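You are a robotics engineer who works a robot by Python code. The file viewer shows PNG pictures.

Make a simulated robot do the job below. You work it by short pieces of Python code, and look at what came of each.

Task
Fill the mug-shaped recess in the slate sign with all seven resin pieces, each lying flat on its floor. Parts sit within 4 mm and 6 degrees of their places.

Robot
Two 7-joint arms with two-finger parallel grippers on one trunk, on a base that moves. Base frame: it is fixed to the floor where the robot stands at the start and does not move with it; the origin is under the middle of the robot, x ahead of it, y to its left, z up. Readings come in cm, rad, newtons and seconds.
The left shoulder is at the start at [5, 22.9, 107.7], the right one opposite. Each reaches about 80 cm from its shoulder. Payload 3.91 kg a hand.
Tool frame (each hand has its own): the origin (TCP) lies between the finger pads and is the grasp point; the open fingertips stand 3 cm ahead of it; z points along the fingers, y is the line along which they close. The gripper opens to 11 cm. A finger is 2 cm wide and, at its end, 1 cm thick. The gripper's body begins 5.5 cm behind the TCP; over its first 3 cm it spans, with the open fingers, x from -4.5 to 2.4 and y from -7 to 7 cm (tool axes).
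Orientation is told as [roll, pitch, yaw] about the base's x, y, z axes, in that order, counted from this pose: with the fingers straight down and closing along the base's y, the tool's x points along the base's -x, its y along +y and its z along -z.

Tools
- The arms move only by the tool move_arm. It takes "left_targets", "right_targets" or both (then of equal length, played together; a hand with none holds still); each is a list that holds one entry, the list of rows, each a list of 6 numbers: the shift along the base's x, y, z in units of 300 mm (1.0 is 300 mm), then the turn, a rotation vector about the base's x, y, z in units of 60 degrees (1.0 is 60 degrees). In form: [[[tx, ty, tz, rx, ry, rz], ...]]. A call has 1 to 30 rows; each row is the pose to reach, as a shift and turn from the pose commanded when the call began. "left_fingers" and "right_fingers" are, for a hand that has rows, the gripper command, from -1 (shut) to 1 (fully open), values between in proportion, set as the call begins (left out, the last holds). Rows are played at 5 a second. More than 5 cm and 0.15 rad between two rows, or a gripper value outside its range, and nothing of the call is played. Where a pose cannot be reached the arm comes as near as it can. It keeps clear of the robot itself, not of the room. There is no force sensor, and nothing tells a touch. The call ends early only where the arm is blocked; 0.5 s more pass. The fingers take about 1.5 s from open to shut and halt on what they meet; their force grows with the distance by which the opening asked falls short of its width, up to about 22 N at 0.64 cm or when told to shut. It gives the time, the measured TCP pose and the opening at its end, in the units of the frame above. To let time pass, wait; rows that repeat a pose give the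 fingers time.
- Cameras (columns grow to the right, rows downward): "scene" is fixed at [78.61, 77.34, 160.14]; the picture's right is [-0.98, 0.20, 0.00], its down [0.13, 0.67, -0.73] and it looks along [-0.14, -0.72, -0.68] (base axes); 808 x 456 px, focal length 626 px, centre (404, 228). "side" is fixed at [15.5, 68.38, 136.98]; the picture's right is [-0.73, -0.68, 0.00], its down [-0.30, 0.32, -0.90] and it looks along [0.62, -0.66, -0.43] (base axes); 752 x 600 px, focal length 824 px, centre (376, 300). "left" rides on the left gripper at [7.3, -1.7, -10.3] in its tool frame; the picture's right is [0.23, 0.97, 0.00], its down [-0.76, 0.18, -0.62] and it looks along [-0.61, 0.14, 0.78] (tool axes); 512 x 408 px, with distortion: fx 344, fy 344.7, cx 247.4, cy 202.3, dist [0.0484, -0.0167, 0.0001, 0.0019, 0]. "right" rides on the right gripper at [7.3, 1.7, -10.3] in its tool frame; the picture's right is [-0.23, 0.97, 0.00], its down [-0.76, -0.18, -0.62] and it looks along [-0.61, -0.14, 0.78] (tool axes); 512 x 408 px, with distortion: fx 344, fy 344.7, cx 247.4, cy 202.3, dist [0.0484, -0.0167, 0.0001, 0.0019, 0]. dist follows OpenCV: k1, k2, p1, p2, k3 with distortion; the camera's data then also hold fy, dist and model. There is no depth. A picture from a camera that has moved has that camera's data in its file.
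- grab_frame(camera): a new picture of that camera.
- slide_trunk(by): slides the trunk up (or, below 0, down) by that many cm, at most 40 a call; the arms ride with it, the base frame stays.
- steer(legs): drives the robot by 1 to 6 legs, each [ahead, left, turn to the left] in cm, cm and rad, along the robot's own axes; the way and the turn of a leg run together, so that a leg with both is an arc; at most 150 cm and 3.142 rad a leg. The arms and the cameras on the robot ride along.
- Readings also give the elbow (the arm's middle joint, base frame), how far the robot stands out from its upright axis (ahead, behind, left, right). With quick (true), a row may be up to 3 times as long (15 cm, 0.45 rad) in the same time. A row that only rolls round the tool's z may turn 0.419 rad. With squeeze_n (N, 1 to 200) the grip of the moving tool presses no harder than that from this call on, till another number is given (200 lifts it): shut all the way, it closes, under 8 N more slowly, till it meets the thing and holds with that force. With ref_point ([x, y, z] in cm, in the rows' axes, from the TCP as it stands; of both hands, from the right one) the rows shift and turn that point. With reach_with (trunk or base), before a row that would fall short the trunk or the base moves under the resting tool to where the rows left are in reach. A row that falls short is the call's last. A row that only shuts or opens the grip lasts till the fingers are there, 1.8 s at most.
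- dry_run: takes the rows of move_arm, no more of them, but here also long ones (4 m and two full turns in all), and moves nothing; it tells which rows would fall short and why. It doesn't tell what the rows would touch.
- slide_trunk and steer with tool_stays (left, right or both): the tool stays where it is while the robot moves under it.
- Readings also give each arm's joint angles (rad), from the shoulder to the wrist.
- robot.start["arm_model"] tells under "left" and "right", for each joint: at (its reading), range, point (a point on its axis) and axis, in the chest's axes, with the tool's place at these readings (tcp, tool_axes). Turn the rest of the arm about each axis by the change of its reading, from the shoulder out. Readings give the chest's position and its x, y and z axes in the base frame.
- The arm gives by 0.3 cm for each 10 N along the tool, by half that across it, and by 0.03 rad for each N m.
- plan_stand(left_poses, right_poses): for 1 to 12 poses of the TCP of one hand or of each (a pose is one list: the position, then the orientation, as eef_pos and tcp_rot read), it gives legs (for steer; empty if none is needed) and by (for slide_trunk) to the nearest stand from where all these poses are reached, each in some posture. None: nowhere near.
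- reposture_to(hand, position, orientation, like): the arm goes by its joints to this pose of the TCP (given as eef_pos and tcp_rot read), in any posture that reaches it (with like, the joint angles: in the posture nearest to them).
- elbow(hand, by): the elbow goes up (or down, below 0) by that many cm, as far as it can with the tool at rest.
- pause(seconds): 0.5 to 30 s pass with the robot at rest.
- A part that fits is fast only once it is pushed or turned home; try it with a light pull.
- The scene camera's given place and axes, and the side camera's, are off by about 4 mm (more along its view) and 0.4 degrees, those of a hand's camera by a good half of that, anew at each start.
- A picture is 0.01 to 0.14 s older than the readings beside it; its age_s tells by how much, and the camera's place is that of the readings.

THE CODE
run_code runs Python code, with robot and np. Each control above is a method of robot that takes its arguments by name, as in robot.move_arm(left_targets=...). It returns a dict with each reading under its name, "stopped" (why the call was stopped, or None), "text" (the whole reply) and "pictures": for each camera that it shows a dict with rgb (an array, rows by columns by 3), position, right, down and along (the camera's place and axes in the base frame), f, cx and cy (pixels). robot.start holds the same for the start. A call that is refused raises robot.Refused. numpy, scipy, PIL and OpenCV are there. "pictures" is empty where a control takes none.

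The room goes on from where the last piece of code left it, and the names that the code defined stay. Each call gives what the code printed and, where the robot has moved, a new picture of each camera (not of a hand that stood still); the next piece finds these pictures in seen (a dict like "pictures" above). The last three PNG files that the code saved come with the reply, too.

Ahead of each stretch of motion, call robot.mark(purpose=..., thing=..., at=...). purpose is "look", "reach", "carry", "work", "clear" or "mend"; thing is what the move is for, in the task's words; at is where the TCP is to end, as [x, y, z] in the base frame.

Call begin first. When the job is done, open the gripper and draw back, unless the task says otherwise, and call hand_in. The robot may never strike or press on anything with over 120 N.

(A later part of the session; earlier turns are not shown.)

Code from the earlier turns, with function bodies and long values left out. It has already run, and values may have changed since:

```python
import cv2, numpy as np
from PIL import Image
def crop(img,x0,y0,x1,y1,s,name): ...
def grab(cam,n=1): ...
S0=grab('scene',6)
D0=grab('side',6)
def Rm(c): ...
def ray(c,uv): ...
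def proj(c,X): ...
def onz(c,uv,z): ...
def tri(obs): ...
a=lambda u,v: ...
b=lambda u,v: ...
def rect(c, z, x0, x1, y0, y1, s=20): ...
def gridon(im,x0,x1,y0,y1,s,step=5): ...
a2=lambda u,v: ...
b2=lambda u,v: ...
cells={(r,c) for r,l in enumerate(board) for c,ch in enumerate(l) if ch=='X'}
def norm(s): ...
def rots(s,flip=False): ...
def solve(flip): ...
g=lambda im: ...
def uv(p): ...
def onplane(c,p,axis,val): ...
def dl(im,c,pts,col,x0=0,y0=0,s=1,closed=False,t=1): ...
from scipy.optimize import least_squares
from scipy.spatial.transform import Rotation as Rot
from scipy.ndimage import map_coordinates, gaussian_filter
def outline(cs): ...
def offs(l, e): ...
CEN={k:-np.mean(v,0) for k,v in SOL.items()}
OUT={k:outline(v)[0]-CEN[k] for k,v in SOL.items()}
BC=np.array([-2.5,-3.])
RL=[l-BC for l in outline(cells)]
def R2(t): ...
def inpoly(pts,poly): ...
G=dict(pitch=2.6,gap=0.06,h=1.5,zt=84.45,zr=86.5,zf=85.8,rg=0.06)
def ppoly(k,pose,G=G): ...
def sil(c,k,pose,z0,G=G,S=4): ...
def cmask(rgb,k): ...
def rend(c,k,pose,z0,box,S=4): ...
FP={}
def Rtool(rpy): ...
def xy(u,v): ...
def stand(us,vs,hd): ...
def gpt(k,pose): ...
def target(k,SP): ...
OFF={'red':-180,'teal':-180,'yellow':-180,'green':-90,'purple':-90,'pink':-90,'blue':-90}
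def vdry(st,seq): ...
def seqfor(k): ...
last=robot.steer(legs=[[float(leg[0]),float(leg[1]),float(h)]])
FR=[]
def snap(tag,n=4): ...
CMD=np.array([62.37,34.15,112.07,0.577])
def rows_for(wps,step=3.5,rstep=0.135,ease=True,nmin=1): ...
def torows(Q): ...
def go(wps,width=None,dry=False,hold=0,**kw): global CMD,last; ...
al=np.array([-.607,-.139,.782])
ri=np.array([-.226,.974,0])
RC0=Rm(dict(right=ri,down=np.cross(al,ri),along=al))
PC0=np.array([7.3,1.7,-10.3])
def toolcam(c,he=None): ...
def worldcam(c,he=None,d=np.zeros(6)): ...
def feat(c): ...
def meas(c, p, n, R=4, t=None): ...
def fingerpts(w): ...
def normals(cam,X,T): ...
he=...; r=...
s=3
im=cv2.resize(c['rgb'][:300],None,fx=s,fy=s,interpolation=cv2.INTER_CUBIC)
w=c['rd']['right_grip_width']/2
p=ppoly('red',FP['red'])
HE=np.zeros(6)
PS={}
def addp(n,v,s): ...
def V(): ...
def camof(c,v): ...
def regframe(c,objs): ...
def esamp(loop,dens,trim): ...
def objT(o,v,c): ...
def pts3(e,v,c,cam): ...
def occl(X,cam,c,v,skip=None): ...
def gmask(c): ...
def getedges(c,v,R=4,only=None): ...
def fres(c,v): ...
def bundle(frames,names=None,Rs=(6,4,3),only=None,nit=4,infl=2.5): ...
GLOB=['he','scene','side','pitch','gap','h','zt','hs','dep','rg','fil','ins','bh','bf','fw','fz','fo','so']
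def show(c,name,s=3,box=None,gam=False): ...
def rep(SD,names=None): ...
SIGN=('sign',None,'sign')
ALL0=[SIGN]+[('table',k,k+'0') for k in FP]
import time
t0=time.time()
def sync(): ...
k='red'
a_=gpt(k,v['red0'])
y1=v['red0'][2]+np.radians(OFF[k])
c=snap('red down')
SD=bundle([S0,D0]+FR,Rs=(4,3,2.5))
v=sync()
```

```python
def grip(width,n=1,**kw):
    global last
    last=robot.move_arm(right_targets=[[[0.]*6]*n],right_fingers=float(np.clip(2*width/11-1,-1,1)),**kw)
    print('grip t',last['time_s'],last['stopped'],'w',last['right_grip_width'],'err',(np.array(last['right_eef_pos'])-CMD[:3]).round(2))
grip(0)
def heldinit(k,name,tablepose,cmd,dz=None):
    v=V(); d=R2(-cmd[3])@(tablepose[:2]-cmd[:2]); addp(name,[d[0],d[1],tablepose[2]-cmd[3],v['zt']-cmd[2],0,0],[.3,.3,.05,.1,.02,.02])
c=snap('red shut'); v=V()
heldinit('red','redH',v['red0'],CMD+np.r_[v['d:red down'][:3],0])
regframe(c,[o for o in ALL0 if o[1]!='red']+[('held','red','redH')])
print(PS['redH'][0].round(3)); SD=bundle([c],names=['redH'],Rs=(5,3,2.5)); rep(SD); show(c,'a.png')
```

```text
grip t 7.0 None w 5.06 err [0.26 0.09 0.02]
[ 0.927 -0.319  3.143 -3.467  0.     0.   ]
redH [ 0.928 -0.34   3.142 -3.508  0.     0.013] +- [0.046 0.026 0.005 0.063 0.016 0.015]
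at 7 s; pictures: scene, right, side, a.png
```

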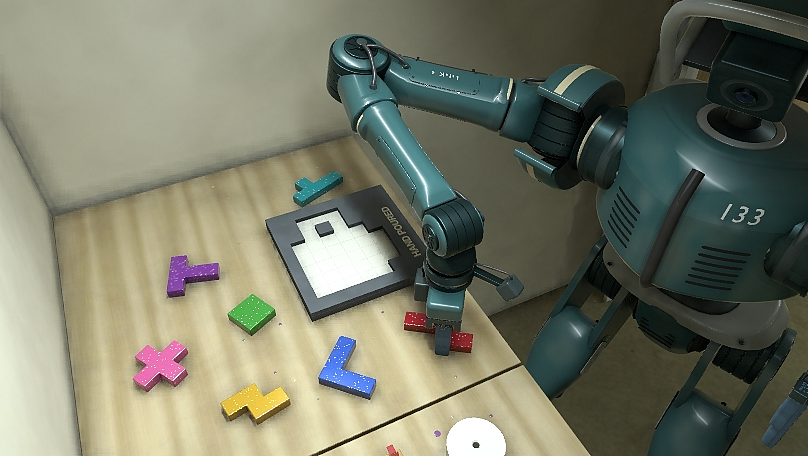

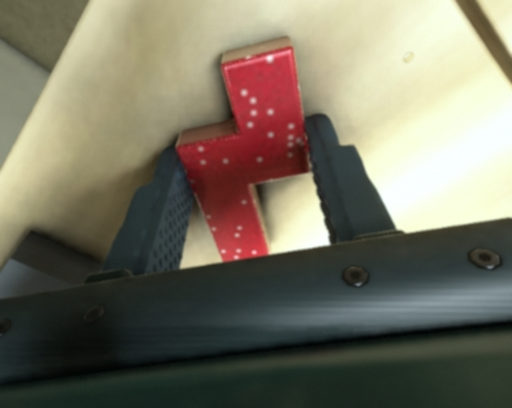

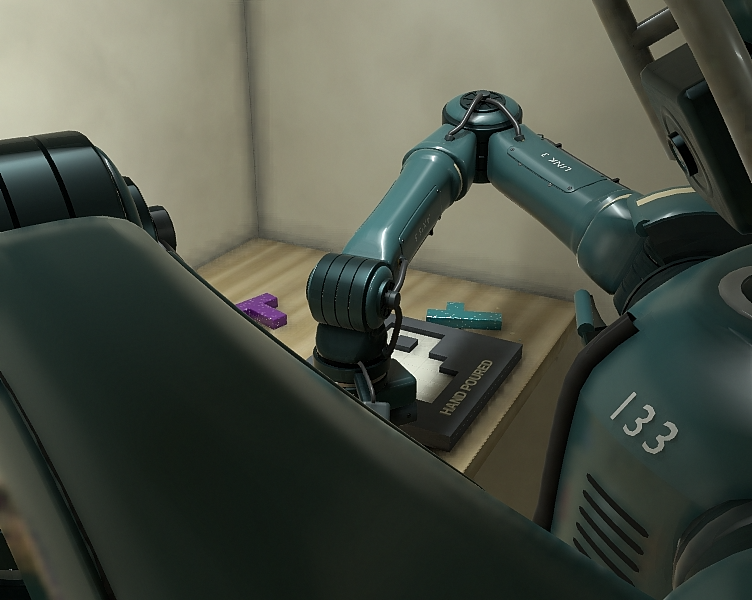

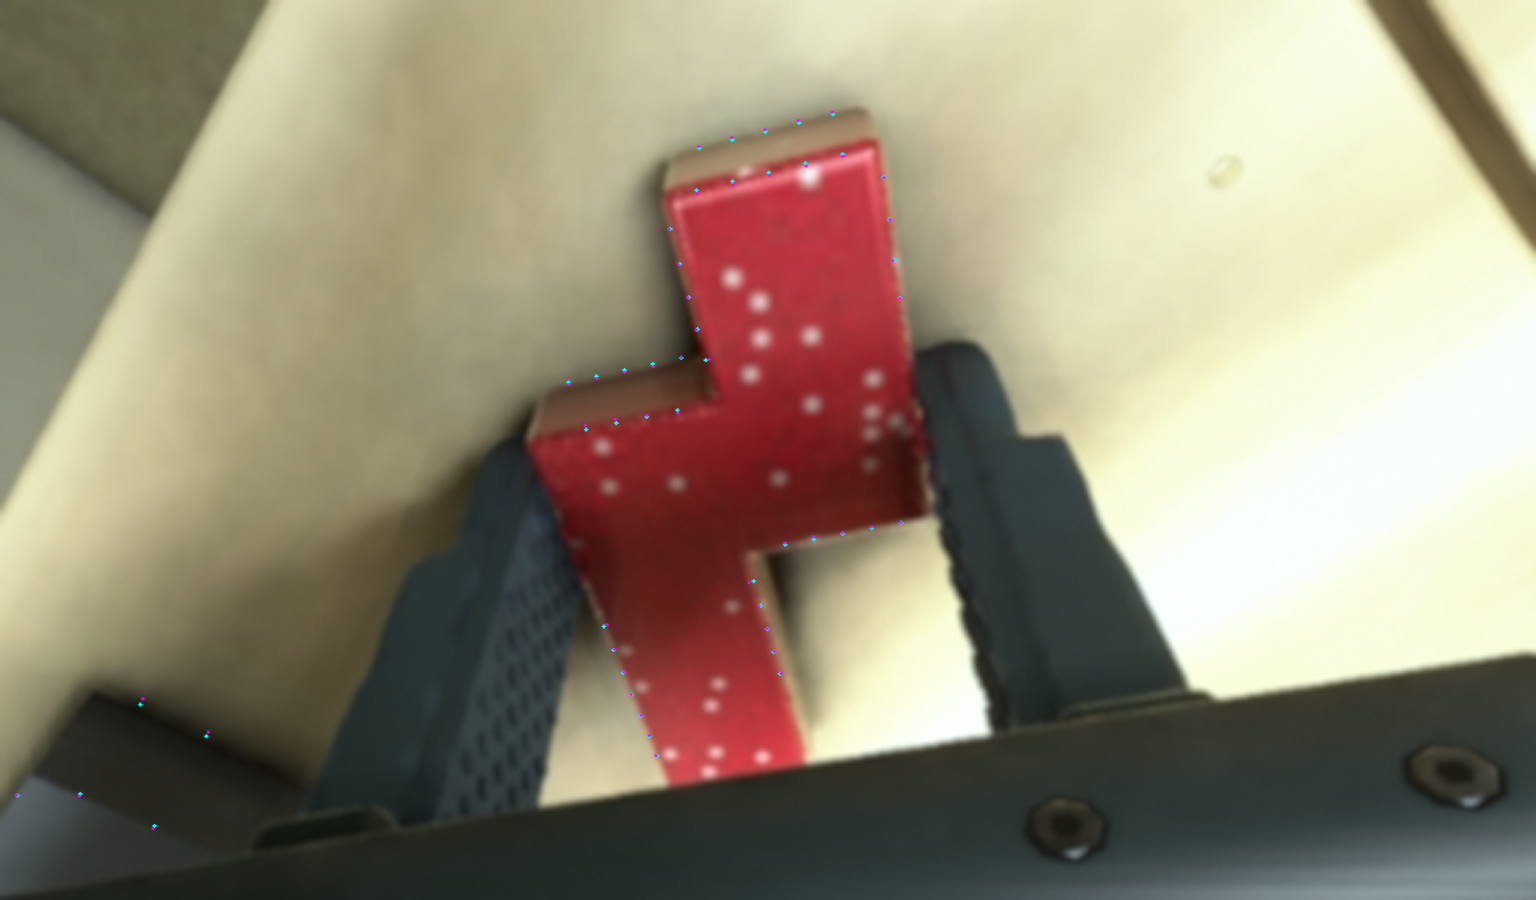

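```python
def setheld(name,dtag):
    # the piece lay flat on the table as it was gripped: height and tilt follow from that
    v=V(); d=v['d:'+dtag]; c=[f for f in FR if f['tag']==dtag][0]
    p=PS[name]; rl=R2(-c['cmd'][3])@(-d[3:5])
    p[1][3]=p[0][3]=v['zt']-c['cmd'][2]-d[2]; p[1][4:6]=p[0][4:6]=rl; p[2][3]=.02; p[2][4:6]=.002
def handfor(k,name,tp=None):
    v=V(); tp=target(k,v['sign']) if tp is None else tp; h=v[name]; yaw=tp[2]-h[2]
    yaw=yaw+2*np.pi*np.round((np.radians(15+OFF[k])-yaw)/(2*np.pi))
    return np.r_[tp[:2]-R2(yaw)@h[:2],v['zt']+v['hs']-v['dep']-h[3],yaw]
PS['d:red shut']=PS['d:red down']
setheld('redH','red down'); SD=bundle([c],names=['redH'],Rs=(3,2.5)); rep(SD)
T=handfor('red','redH'); print(T)
robot.mark(purpose='carry',thing='red resin piece',at=T[:3].round(1).tolist())
p0=CMD.copy(); mid=lambda a,b,t,z:[*(a[:2]+(b[:2]-a[:2])*t),z,a[3]+(b[3]-a[3])*t]
go([[*p0[:2],90.3,p0[3]],mid(p0,T,.15,93),mid(p0,T,.85,93),[*T[:2],T[2]+2.0,T[3]]])
c=snap('red over'); REST=[o for o in ALL0 if o[1]!='red']; regframe(c,REST+[('held','red','redH')])
c['E']=getedges(c,V(),5); show(c,'a.png')
```

```text
redH [ 9.240e-01 -3.260e-01  3.146e+00 -3.469e+00  1.000e-03  1.000e-03] +- [0.023 0.016 0.004 0.019 0.002 0.002]
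[71.39314777  5.85052772 89.27769936 -2.88193897]
rows 21 t 11.6 stopped None cmd [71.393  5.851 91.278 -2.882] err [ 0.1  -0.07 -0.03] rot [-0.002 -0.002] -0.0041 w 0.01 elbow uv [ 50.5 -35.2] 108.03 q [2.016, 1.593, -1.927, 2.175, -1.525, 1.651, 0.906]
at 12 s; pictures: scene, right, side, a.png
```

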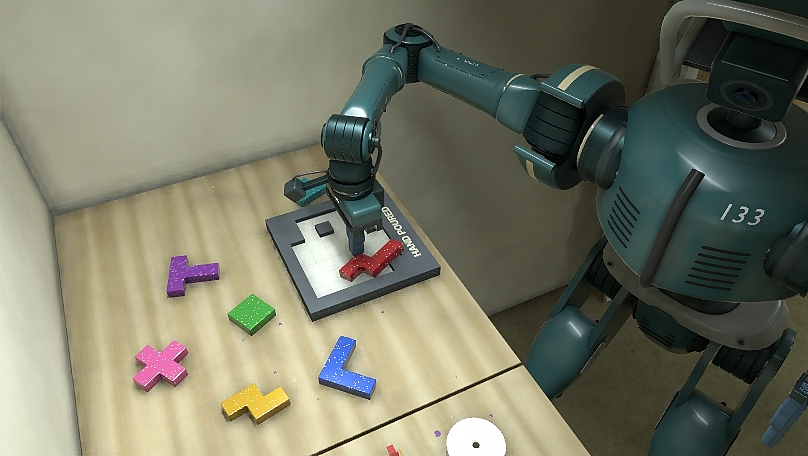

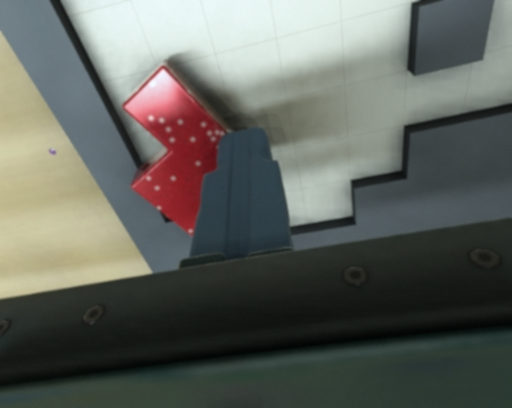

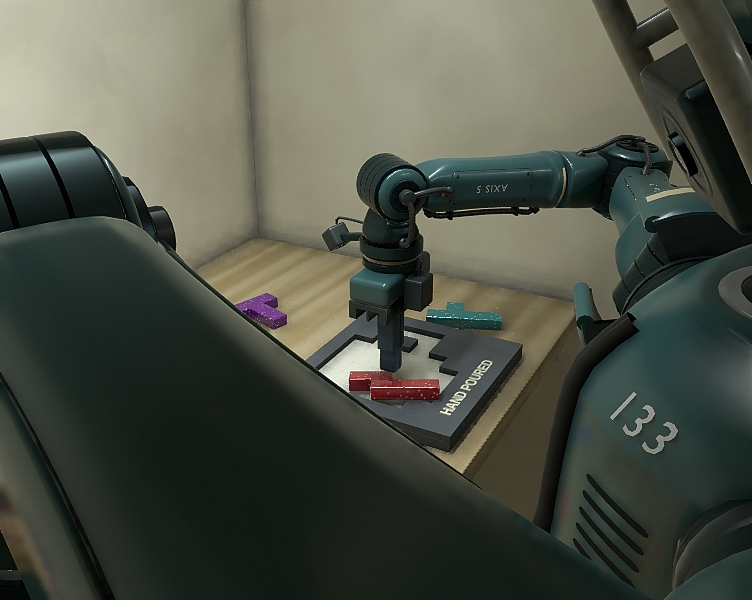

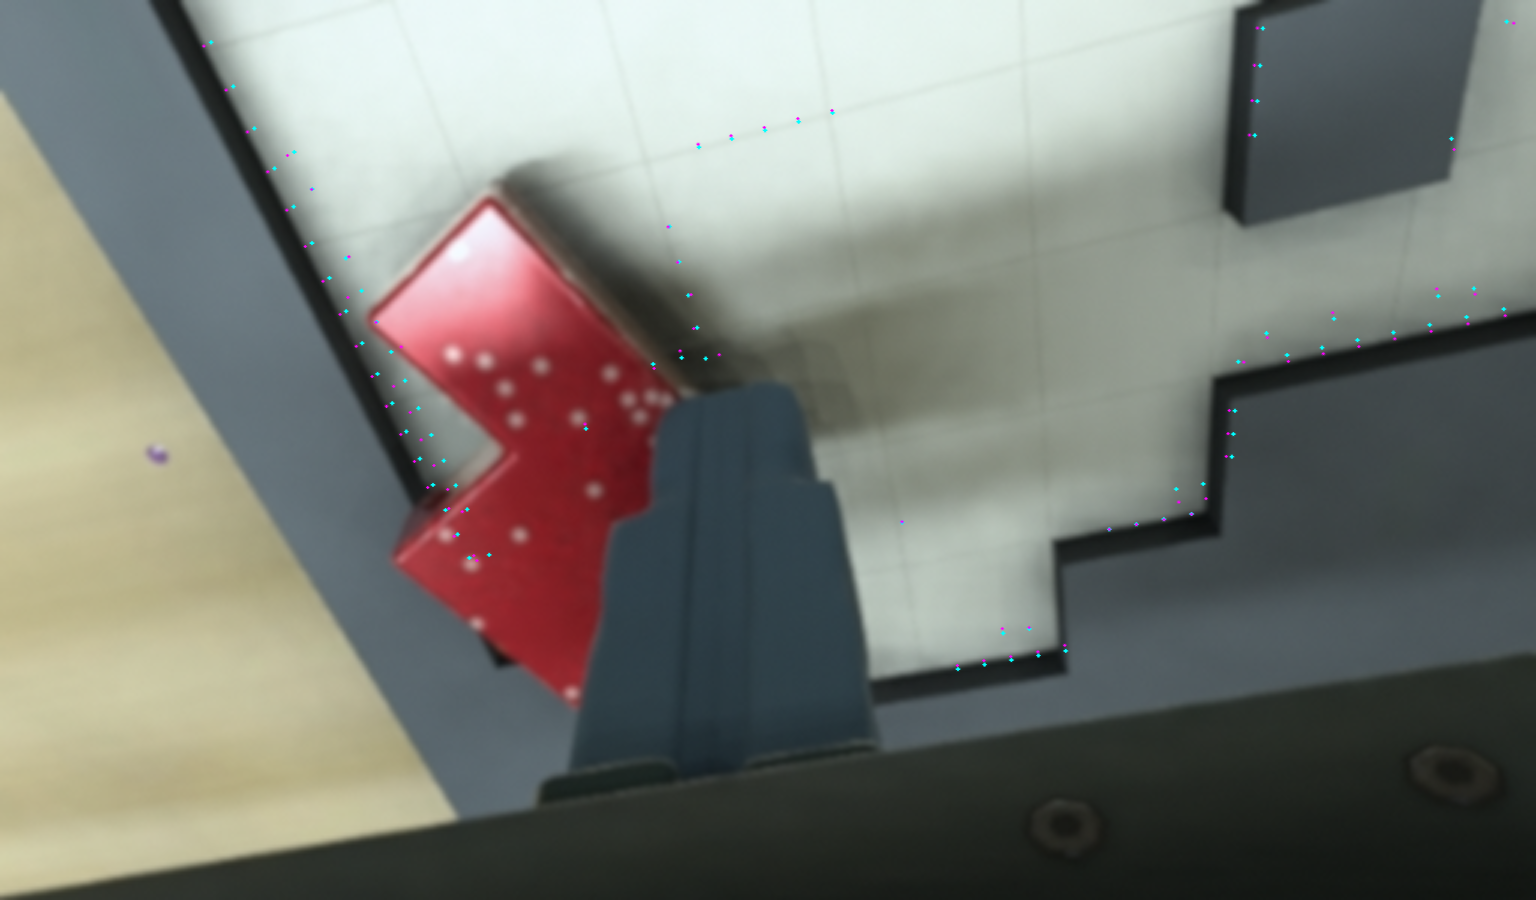

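```python
_objT=objT
def objT(o,v,c):
    if o[0]=='free':
        p=v[o[2]]; return Rot.from_rotvec([p[4],p[5],0]).as_matrix()@Rot.from_euler('z',p[2]).as_matrix(),np.array([p[0],p[1],p[3]])
    return _objT(o,v,c)
S1=grab('scene',6);D1=grab('side',6);S1['tag']='scene1';D1['tag']='side1'
crop(S1['rgb'],300,200,430,310,9,'b.png');crop(D1['rgb'],310,330,470,430,8,'c.png')
c=FR[-1]; v=V(); cam=camof(c,v)
# top corners in the hand picture (3x)
u3=lambda u,w:np.array([(u+.5)/3-.5,(w+.5)/3-.5])
pl=offs(OUT['red']*v['pitch'],-v['gap']); print((OUT['red']+CEN['red']))
for p in [(490,195),(368,318),(505,452),(393,560)]: print(onz(cam,u3(*p),87.5).round(2))
print(target('red',v['sign']))
```

```text
[[-5.5 -1.5]
 [-3.5 -1.5]
 [-3.5 -2.5]
 [-1.5 -2.5]
 [-1.5 -1.5]
 [-2.5 -1.5]
 [-2.5 -0.5]
 [-5.5 -0.5]]
[[74.67  9.17 87.5 ]]
[[72.94 11.08 87.5 ]]
[[70.88  9.42 87.5 ]]
[[68.78 11.49 87.5 ]]
[70.41644102  5.92796184  0.26372   ]
at 12 s; pictures: b.png, c.png
```

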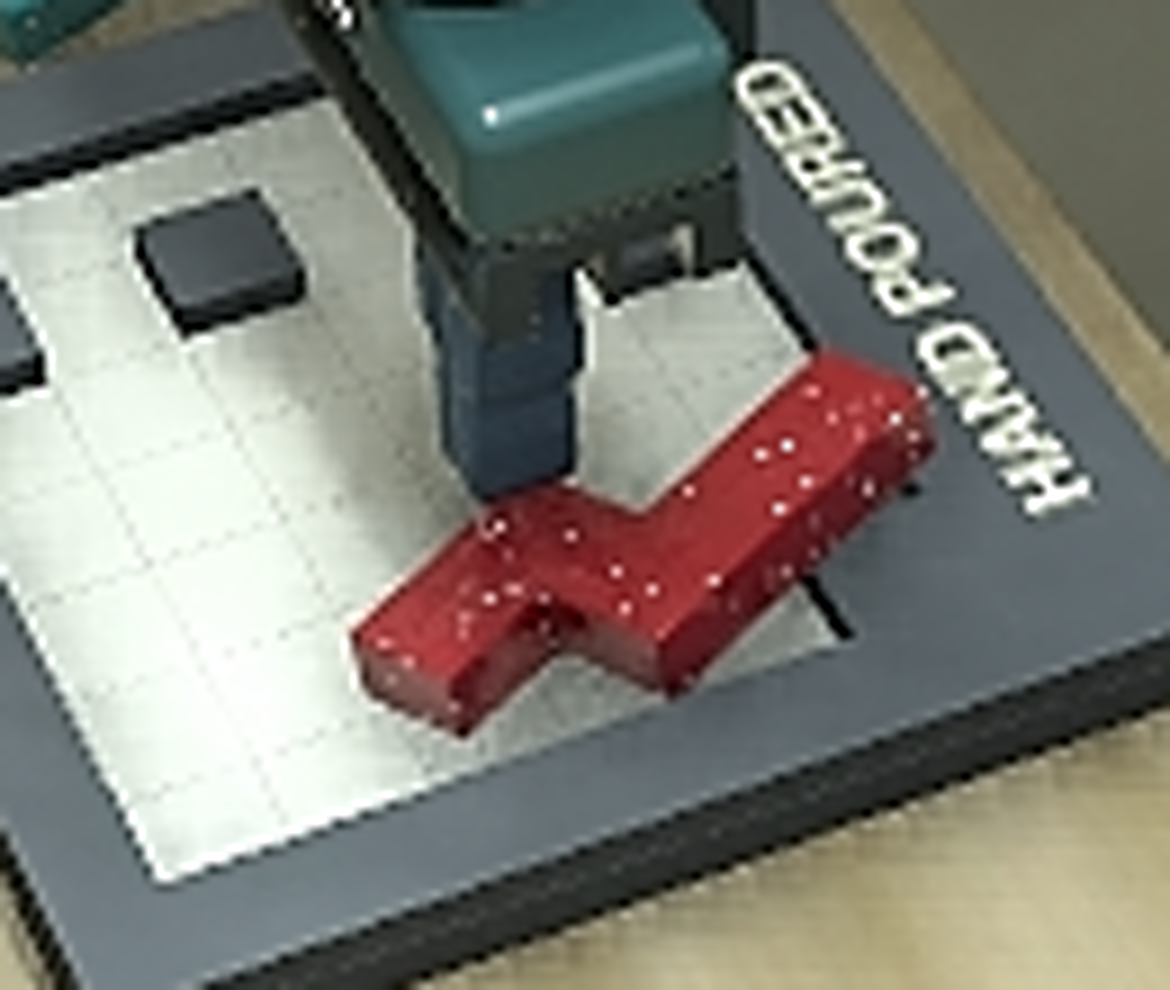

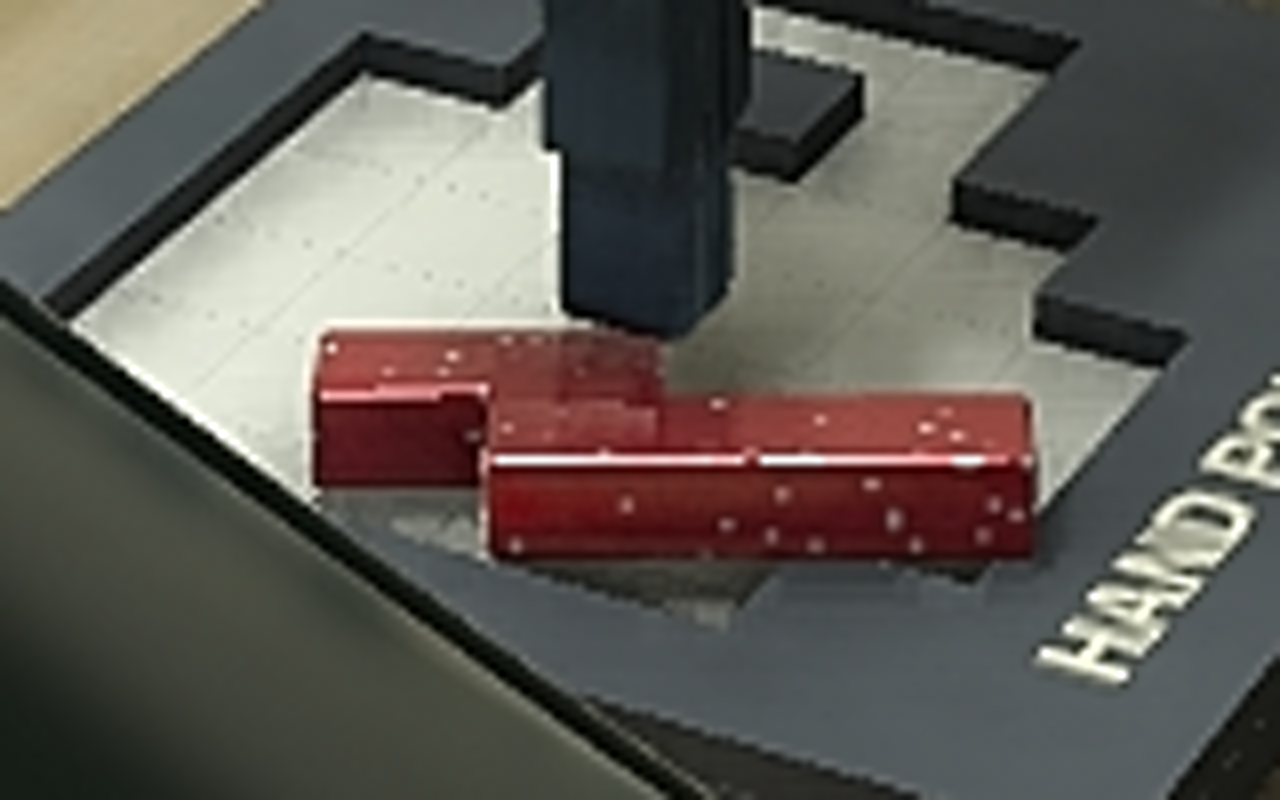

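```python
sb=lambda u,w:np.array([300+(u+.5)/9-.5,200+(w+.5)/9-.5]); dc=lambda u,w:np.array([310+(u+.5)/8-.5,330+(w+.5)/8-.5])
regframe(S1,[]);regframe(D1,[]); v=V()
O=[(cam,3,u3(490,195)),(cam,4,u3(368,318)),(cam,5,u3(505,452)),(cam,6,u3(393,560))]
cs=camof(S1,v);cd=camof(D1,v)
O+=[(cs,3,sb(352,637)),(cs,4,sb(447,685)),(cs,6,sb(657,648)),(cs,7,sb(930,392)),(cs,0,sb(825,348)),(cs,1,sb(645,513)),(cd,3,dc(322,330)),(cd,4,dc(315,398)),(cd,6,dc(487,460)),(cd,7,dc(1036,460)),(cd,0,dc(1030,397))]
def f(p):
    R,t=objT(('free',0,'p'),{'p':p},None); return np.concatenate([proj(c_,R@np.r_[pl[i],v['h']]+t)[0]-q for c_,i,q in O])
r=least_squares(f,[69.5,8.3,.75,86.3,0,0],loss='soft_l1'); print(r.x.round(3),r.fun.round(1))
addp('redF',r.x,[.3,.3,.05,.3,.1,.1]); FREE=('free','red','redF')
S1['block']=[[(280,100),(420,100),(400,210),(385,232),(366,256),(346,258),(340,228),(300,210)]]
D1['block']=[[(0,130),(170,230),(500,480),(752,600),(0,600)],[(320,150),(435,150),(437,315),(406,330),(404,375),(377,375),(375,328),(345,322)],[(570,200),(752,200),(752,600),(530,600)]]
regframe(S1,REST+[FREE]);regframe(D1,REST+[FREE]); c=FR[-1]; regframe(c,REST+[FREE])
ALLF=[S0,D0,S1,D1]+[f_ for f_ in FR if f_['tag']!='red shut']
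SD=bundle([S1,D1,c],names=['redF','d:red over'],Rs=(6,4))
SD=bundle(ALLF,Rs=(5,3,2.5)); rep(SD,GLOB+['sign','redF','d:red over']); v=sync()
show(c,'a.png');show(S1,'b.png',8,(260,180,450,325))
R,t=objT(FREE,v,None); print((np.c_[pl,0*pl[:,0]]@R.T+t).round(2),G)
```

```text
[69.142  8.093  0.732 86.694  0.114  0.118] [-0.5 -3.4 -2.3 -0.4  1.2 -0.9 -1.  -0.5  1.9 -0.9  3.1 -1.1  3.2 -1.4
  2.5 -1.1  2.2 -0.7  2.3 -0.7  0.9  0.1  0.7 -0.6  1.4  0.3  2.2  0.4
  1.7  0. ]
he [ 0.003  0.043  0.118 -0.003  0.001 -0.   ] +- [0.04  0.035 0.061 0.002 0.002 0.002]
scene [-0.248 -0.052  0.043  0.003 -0.002  0.005] +- [0.259 0.176 0.271 0.002 0.003 0.002]
side [-0.167 -0.062 -0.33  -0.004 -0.001  0.   ] +- [0.173 0.172 0.191 0.001 0.002 0.001]
pitch [2.61] +- [0.009]
gap [0.072] +- [0.013]
h [1.397] +- [0.046]
zt [84.604] +- [0.078]
hs [2.069] +- [0.044]
dep [0.756] +- [0.034]
rg [0.023] +- [0.022]
fil [-0.042] +- [0.066]
ins [0.068] +- [0.024]
bh [0.121] +- [0.125]
bf [0.] +- [0.062]
fw [0.962] +- [0.019]
fz [2.996] +- [0.029]
fo [0.013] +- [0.016]
so [ 9.875 12.276 11.554 11.598] +- [0.049 0.034 0.038 0.061]
sign [73.688  2.573  0.262] +- [0.047 0.048 0.002]
redF [69.259  8.155  0.739 86.769  0.119  0.113] +- [0.061 0.054 0.012 0.082 0.021 0.012]
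d:red over [ 0.066 -0.027 -0.062  0.001  0.002 -0.003] +- [0.046 0.044 0.042 0.001 0.001 0.001]
[[65.37  4.34 86.76]
 [69.24  7.87 86.74]
 [70.98  5.96 86.31]
 [74.76  9.41 86.29]
 [73.1  11.23 86.7 ]
 [71.17  9.47 86.71]
 [69.43 11.38 87.14]
 [63.71  6.16 87.16]] {'pitch': np.float64(2.6104113557857054), 'gap': np.float64(0.07156969824139608), 'h': np.float64(1.39747197258647), 'zt': np.float64(84.60352967516857), 'zr': np.float64(86.6720297777428), 'zf': np.float64(85.91587503621032), 'rg': 0.06}
at 12 s; pictures: a.png, b.png
```

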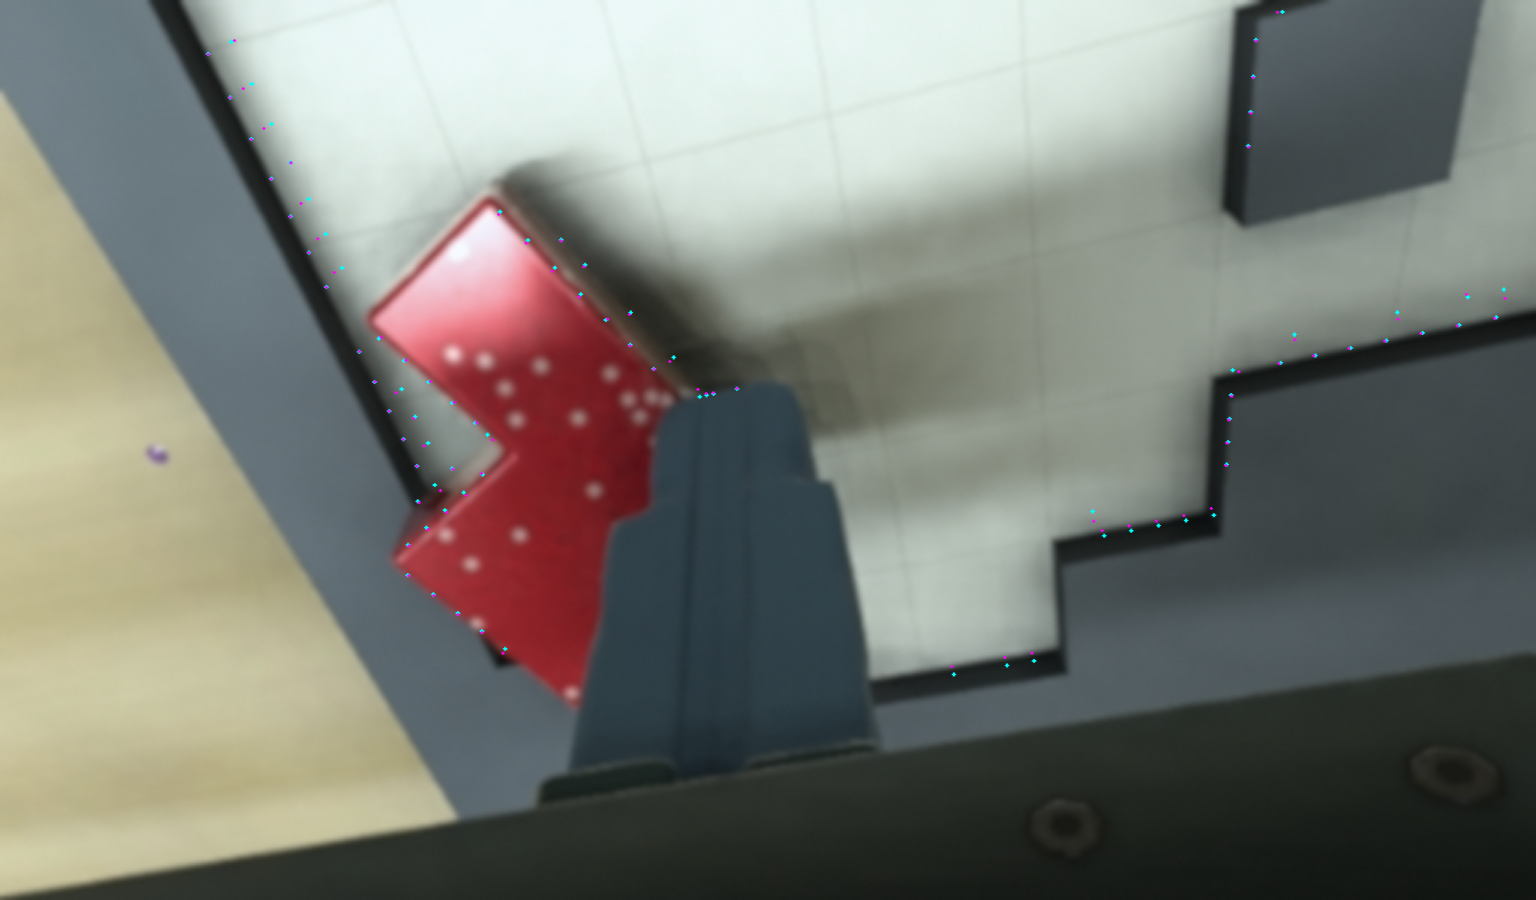

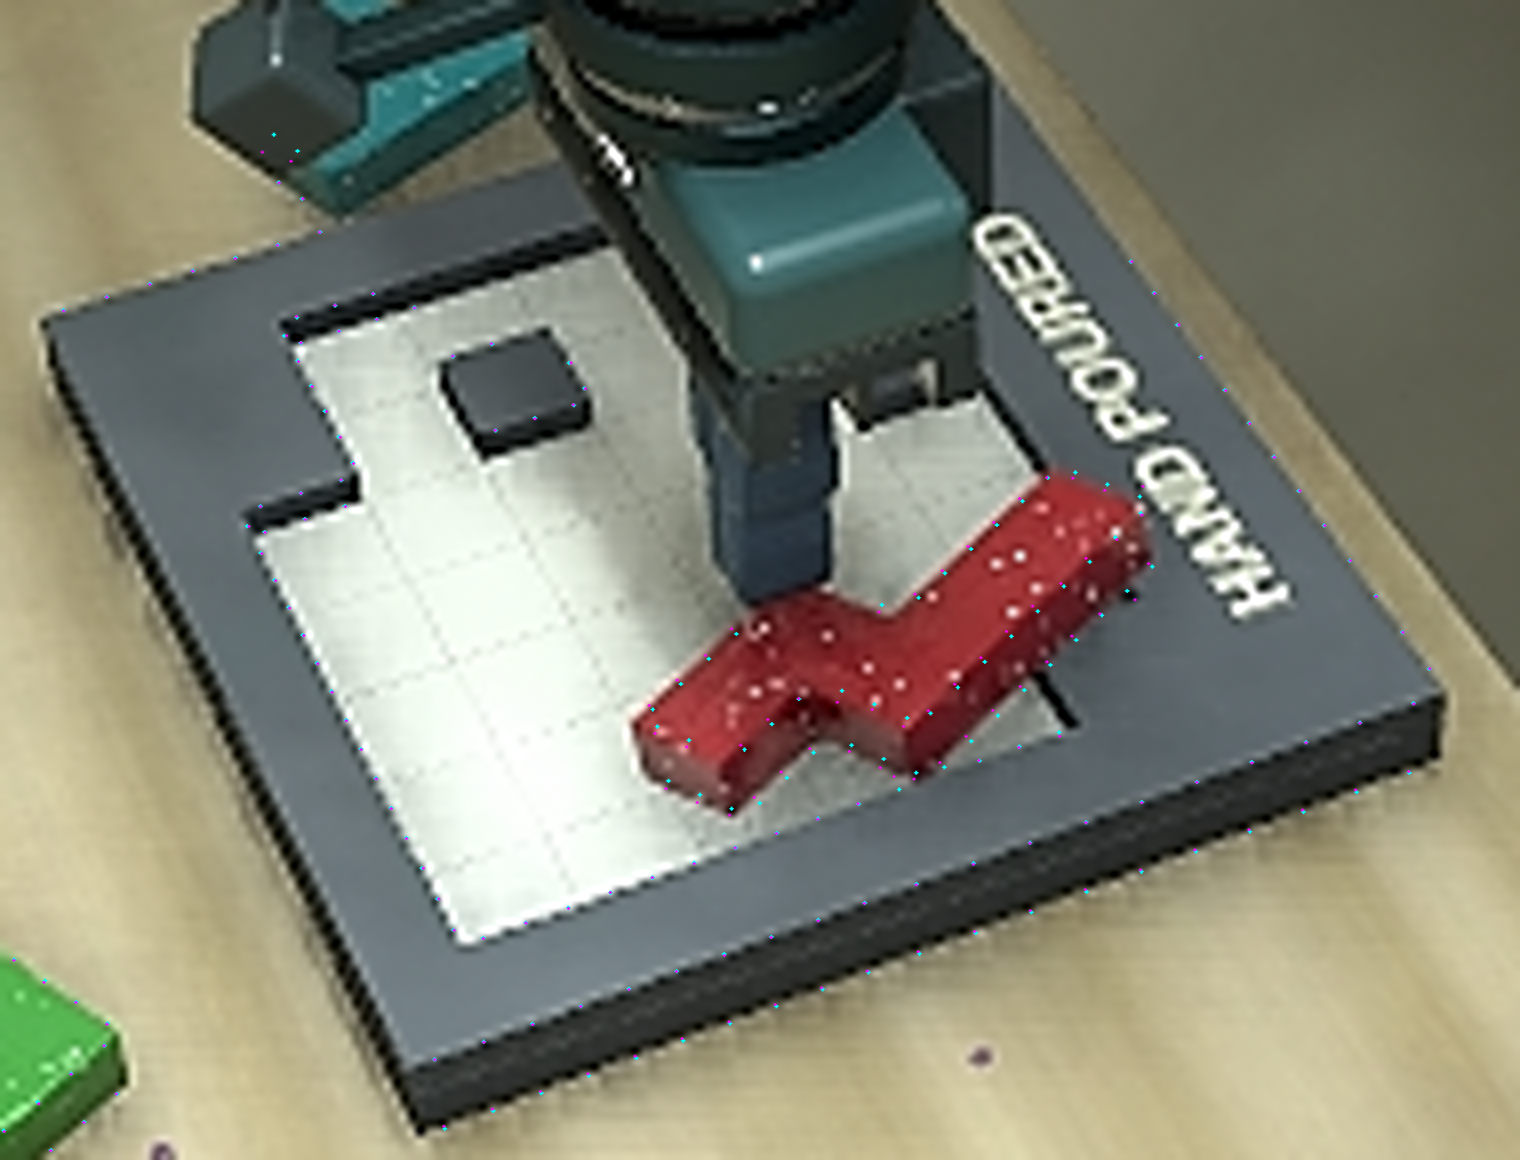

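```python
def meas(c,p,n,R=4,pol=None,ridge=False):
    F=feat(c); s=np.arange(-R-4,R+4.01,.25); tn=np.c_[-n[:,1],n[:,0]]
    pr=0; dts=(-4,-2,0,2,4) if ridge else (-1.5,0,1.5)
    for dt in dts:
        q=p[:,None]+s[None,:,None]*n[:,None]+dt*tn[:,None]
        pr=pr+np.stack([map_coordinates(f,[q[...,1],q[...,0]],order=3,mode='nearest',prefilter=False) for f in F],-1)/len(dts)
    if ridge:
        L_=pr.mean(2); gr=(L_[:,16:]+L_[:,:-16]-2*L_[:,8:-8]); ss=s[8:-8]
    else:
        df=pr[:,4:]-pr[:,:-4]; gr=np.linalg.norm(df,axis=2); ss=s[2:-2]
        if pol is not None: gr=gr*((df.sum(2)*pol[:,None])>=0)
    wgt=np.exp(-.5*(ss/(R*1.0))**2)*(np.abs(ss)<=R)
    ismax=np.zeros_like(gr,bool); ismax[:,1:-1]=(gr[:,1:-1]>=gr[:,2:])&(gr[:,1:-1]>=gr[:,:-2])
    i=np.clip(np.argmax(gr*wgt*ismax,1),2,len(ss)-3); j=np.arange(len(p))
    y0,y1,y2=gr[j,i-2],gr[j,i],gr[j,i+2]
    o=ss[i]+np.clip(.5*(y0-y2)/(y0-2*y1+y2-1e-9),-1,1)*.5
    return o,y1*ismax[j,i]*(np.abs(ss[i])<=R)
GA=[];GN=[]
for r_,c_ in cells:
    for dr,dc_ in((1,0),(0,1)):
        if (r_+dr,c_+dc_) in cells:
            for t in(-.25,0,.25): GA.append(np.array([-(r_+dr/2+dc_*t),-(c_+dc_/2+dr*t)])-BC);GN.append([dr,dc_])
GA=np.array(GA);GN=np.array(GN,float)
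def getedges(c,v,R=4,only=None):
    cam=camof(c,v); E=[]; hand='dist' in c; F=sum(feat(c)); m=gmask(c)
    lum=lambda q:map_coordinates(F,q[:,::-1].T,order=1,mode='nearest')
    for o in c['objs']:
        if only and o[2] not in only: continue
        if o[0]=='sign':
            A,N=[np.concatenate(x) for x in zip(*[esamp(l,5 if hand else 3,.16) for l in RL])]
            A2,N2=esamp(np.array([[1,-1],[1,1],[-1,1],[-1,-1.]]),10,.06)
            c_=[('rim',A,N),('rfloor',A,N),('otop',A2,N2),('obot',A2,N2)]+([('grid',GA,GN)] if hand else [])
        else:
            A,N=esamp(OUT[o[1]],5 if hand else 3,.18); c_=[('far',A,N),('near',A,N),('bot',A,N)]
        R_,t=objT(o,v,c)
        for ty,A,N in c_:
            e=dict(o=o,A=A,N=N,ty=ty); X,T=pts3(e,v,c,cam)
            n3=np.c_[N,0*N[:,0]]@R_.T*(-1 if ty in('rim','rfloor') else 1); facing=((cam['position']-X)*n3).sum(1)>0
            p,n=normals(cam,X,T); hh={'rim':v['dep'],'rfloor':v['dep'],'otop':v['hs'],'obot':v['hs']}.get(ty,v['h'])
            sep=np.abs(((proj(cam,X+[0,0,hh])-p)*n).sum(1)); outw=np.sign(((proj(cam,X+.05*n3)-p)*n).sum(1))
            ms=4.5 if hand else 3; pol=None
            if ty=='far': ok=~facing
            elif ty in('rim','otop'): ok=~facing|(sep>ms); pol=np.where(facing,-outw,outw)
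            elif ty=='grid': ok=np.ones(len(X),bool)
            else:
                ok=facing&(sep>ms)
                if ty in('rfloor','obot'): pol=outw
            inb=(p[:,0]>0)&(p[:,1]>0)&(p[:,0]<m.shape[1]-1)&(p[:,1]<m.shape[0]-1)
            cs=((X-cam['position'])@cam['along'])/np.linalg.norm(X-cam['position'],axis=1); ok&=inb&(cs>.65)
            ok[ok]=m[p[ok,1].round().astype(int),p[ok,0].round().astype(int)]==0
            if ok.any(): ok[ok]=~occl(X[ok]+.03*n3[ok],cam,c,v,o)
            if ty=='grid':
                for d in([.3,0,0],[-.3,0,0],[0,.3,0],[0,-.3,0]):
                    if ok.any(): ok[ok]=~occl(X[ok]+d,cam,c,v,o)
            if not ok.any(): continue
            off,st=meas(c,p[ok],n[ok],R,None if pol is None else pol[ok],ty=='grid'); q=p[ok]+off[:,None]*n[ok]
            sg=np.sign(lum(q-2*n[ok])-lum(q+2*n[ok]))*(ty!='grid')
            g_=st>(.008 if ty=='grid' else .018)
            if ty=='rim': g_&=facing[ok]|(lum(q+3*n[ok]*outw[ok,None])>1.25*lum(q-3*n[ok]*outw[ok,None]))
            if g_.any(): E.append(dict(o=o,A=A[ok][g_],N=N[ok][g_],ty=ty,q=q[g_],n=n[ok][g_],sg=sg[g_],sig={'bot':1.2,'near':.8,'obot':1.2,'grid':.4,'rfloor':.7}.get(ty,.5)))
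    if hand and not only and not any(o[0]=='held' for o in c['objs']) and c['rd']['right_grip_width']>4 and not c.get('nof'):
        A,N=fingerpts(c['rd']['right_grip_width']); e=dict(o=('finger',0,'he'),A=A,N=N,ty='f'); X,T=pts3(e,v,c,cam); p,n=normals(cam,X,T); off,st=meas(c,p,n,R); q=p+off[:,None]*n
        sg=np.sign(lum(q-2*n)-lum(q+2*n)); g_=st>.03
        E.append(dict(e,A=A[g_],N=N[g_],q=q[g_],n=n[g_],sg=sg[g_],sig=1.0))
    return E
c=FR[-1]; c['objs']=[SIGN,FREE]
addp('signX',PS['sign'][0],[1,1,.05]); c['objs']=[('sign',None,'signX'),FREE]
SD=bundle([c],names=['signX'],only=['signX'],Rs=(12,8,4,2.5)); rep(SD); print(PS['sign'][0],np.median(np.abs(c['res']))); show(c,'a.png')
for S_,nm in((S1,'scene'),(D1,'side')):
    PS['signX'][0]=PS['sign'][0].copy(); S_['objs']=[('sign',None,'signX'),FREE]; SD=bundle([S_],names=['signX'],only=['signX'],Rs=(3,2)); print(nm,'now');rep(SD)
for S_,nm in((S0,'scene'),(D0,'side')):
    PS['signX'][0]=PS['sign'][0].copy(); ob=S_['objs']; S_['objs']=[('sign',None,'signX')]; SD=bundle([S_],names=['signX'],only=['signX'],Rs=(3,2)); print(nm,'before');rep(SD); S_['objs']=ob
```

```text
signX [73.199  2.789  0.259] +- [0.008 0.008 0.001]
[73.68816403  2.57338903  0.26229364] 1.1468583248403215
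scene now
signX [73.677  2.576  0.262] +- [0.039 0.037 0.005]
side now
signX [73.69   2.566  0.262] +- [0.029 0.056 0.004]
scene before
signX [73.675  2.577  0.262] +- [0.034 0.03  0.004]
side before
signX [73.69   2.564  0.262] +- [0.02  0.029 0.003]
at 12 s; pictures: a.png
```

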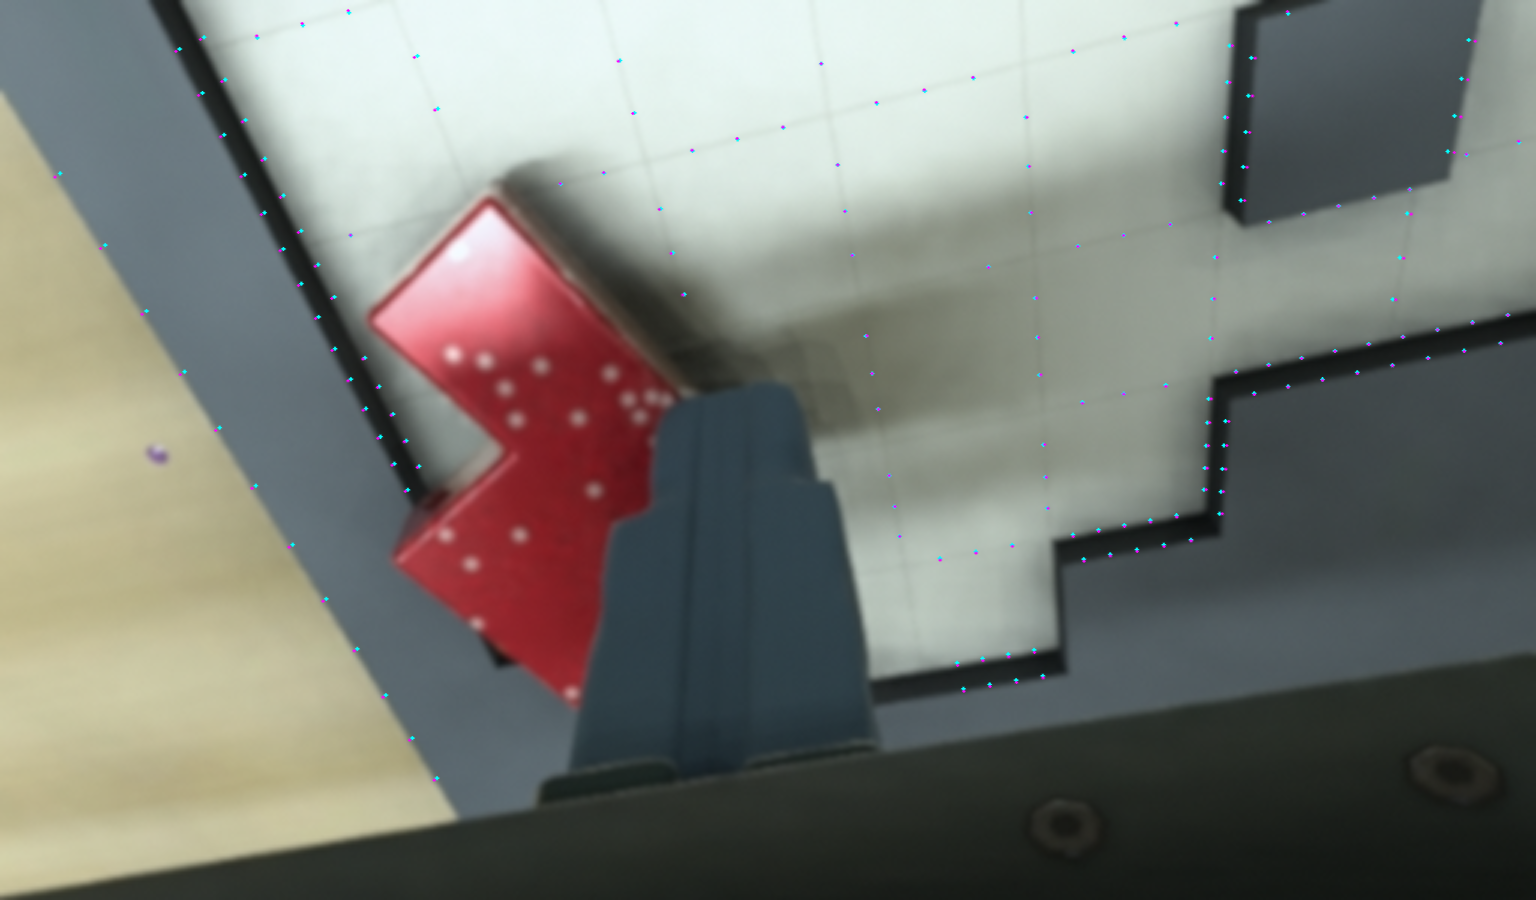

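```python
addp('fx',0,.3); addp('off',[0,0,0],.08); GLOB+=['fx']
_pts3=pts3
def pts3(e,v,c,cam):
    if e['o'][0]=='finger': e=dict(e,A=e['A']+[v['fx'],0,0])
    return _pts3(e,v,c,cam)
_getedges=getedges
def getedges(c,v,R=4,only=None):
    return c['E'] if c.get('keep') else _getedges(c,v,R,only)
def reprior():
    hs=[f_ for f_ in FR if 'd1' in f_ and f_['tag']!='start' and not f_['tag'].endswith('shut')]
    off=np.sum([(f_['d1']+f_['d2'])[:3]/2 for f_ in hs],0)/(len(hs)+.5)
    for f_ in hs:
        m=(f_['d1']+f_['d2'])/2; PS['d:'+f_['tag']][1][:3]=off+.5*(m[:3]-off)
    return off
for f_ in FR: print(f_['tag'],f_['d1'].round(3),f_['d2'].round(3))
print(reprior())
c=FR[-1]; c['E']=[dict(e,o=SIGN) for e in c['E']]; c['keep']=True; c['objs']=[SIGN,FREE]
S1['objs']=[SIGN];D1['objs']=[SIGN]
ALLF=[S0,D0]+[f_ for f_ in FR if f_['tag']!='red shut']
SD=bundle(ALLF,Rs=(30,12,5,3)); c['keep']=False; c['objs']=[SIGN]; c['block']=[[(112,105),(165,55),(240,125),(200,250),(125,190)]]; c.pop('gm')
SD=bundle(ALLF,Rs=(3,2.5)); rep(SD); v=sync()
print([(c['tag'],len(c['res']),np.median(np.abs(c['res'])).round(2)) for c in ALLF]); show(FR[-1],'a.png'); show(FR[3],'b.png')
```

```text
start [ 0.03   0.01   0.12  -0.001  0.001  0.   ] [-0.001  0.073 -0.103  0.002 -0.    -0.001]
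standA [ 0.     0.     0.01  -0.    -0.001 -0.   ] [ 0.135 -0.099 -0.047 -0.002  0.    -0.001]
red hover [0.011 0.035 0.13  0.001 0.001 0.001] [ 0.109 -0.052  0.016 -0.     0.002 -0.001]
red down [ 0.26   0.087  0.02  -0.002 -0.    -0.   ] [ 0.113  0.108 -0.166 -0.002  0.    -0.001]
red shut [ 0.26   0.087  0.02  -0.002 -0.    -0.   ] [ 0.121  0.095 -0.165 -0.002  0.001 -0.001]
red over [ 0.097 -0.071 -0.028  0.001  0.002 -0.004] [ 0.091 -0.04  -0.147  0.001  0.004 -0.004]
[ 0.09078299 -0.0034834  -0.02333415]
he [ 0.143  0.01   0.102 -0.003 -0.001 -0.001] +- [0.059 0.034 0.068 0.002 0.002 0.002]
scene [-0.165 -0.058 -0.118  0.002 -0.005  0.004] +- [0.289 0.184 0.291 0.003 0.003 0.002]
side [-0.091 -0.011 -0.382 -0.004 -0.003 -0.   ] +- [0.19  0.18  0.216 0.002 0.002 0.001]
pitch [2.605] +- [0.007]
gap [0.068] +- [0.013]
h [1.386] +- [0.053]
zt [84.764] +- [0.09]
hs [2.096] +- [0.05]
dep [0.782] +- [0.026]
rg [0.017] +- [0.009]
fil [0.038] +- [0.073]
ins [0.032] +- [0.027]
bh [0.152] +- [0.121]
bf [0.] +- [0.078]
fw [0.961] +- [0.02]
fz [2.995] +- [0.03]
fo [0.016] +- [0.018]
sign [73.432  2.782  0.261] +- [0.046 0.046 0.002]
so [ 9.835 12.225 11.517 11.574] +- [0.054 0.042 0.032 0.066]
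pink0 [100.746  21.27    0.815] +- [0.115 0.111 0.016]
purple0 [ 9.8688e+01  4.8920e+00 -2.4000e-02] +- [0.111 0.125 0.02 ]
green0 [88.761 13.716 -0.854] +- [0.077 0.078 0.019]
yellow0 [88.605 29.261 -1.116] +- [0.082 0.075 0.014]
blue0 [76.227 26.336  1.031] +- [0.056 0.051 0.008]
red0 [61.551 22.203  2.79 ] +- [0.041 0.036 0.004]
teal0 [ 75.125 -12.34    0.63 ] +- [0.113 0.123 0.022]
fx [0.124] +- [0.058]
d:start [ 0.002  0.036 -0.003  0.001  0.001 -0.   ] +- [0.047 0.048 0.048 0.001 0.001 0.001]
d:standA [ 0.08  -0.013 -0.013 -0.001 -0.001 -0.   ] +- [0.045 0.045 0.047 0.001 0.001 0.001]
d:red hover [0.055 0.006 0.012 0.    0.001 0.   ] +- [0.036 0.033 0.039 0.001 0.001 0.001]
d:red down [ 0.159  0.036 -0.021 -0.001  0.    -0.001] +- [0.037 0.034 0.039 0.001 0.001 0.001]
d:red over [ 0.119 -0.073 -0.064  0.001  0.002 -0.003] +- [0.048 0.043 0.042 0.001 0.001 0.001]
[('scene0', 433, np.float64(0.2)), ('side0', 519, np.float64(0.28)), ('start', 78, np.float64(0.25)), ('standA', 198, np.float64(0.17)), ('red hover', 107, np.float64(0.37)), ('red down', 90, np.float64(0.37)), ('red over', 153, np.float64(0.2))]
at 12 s; pictures: a.png, b.png
```

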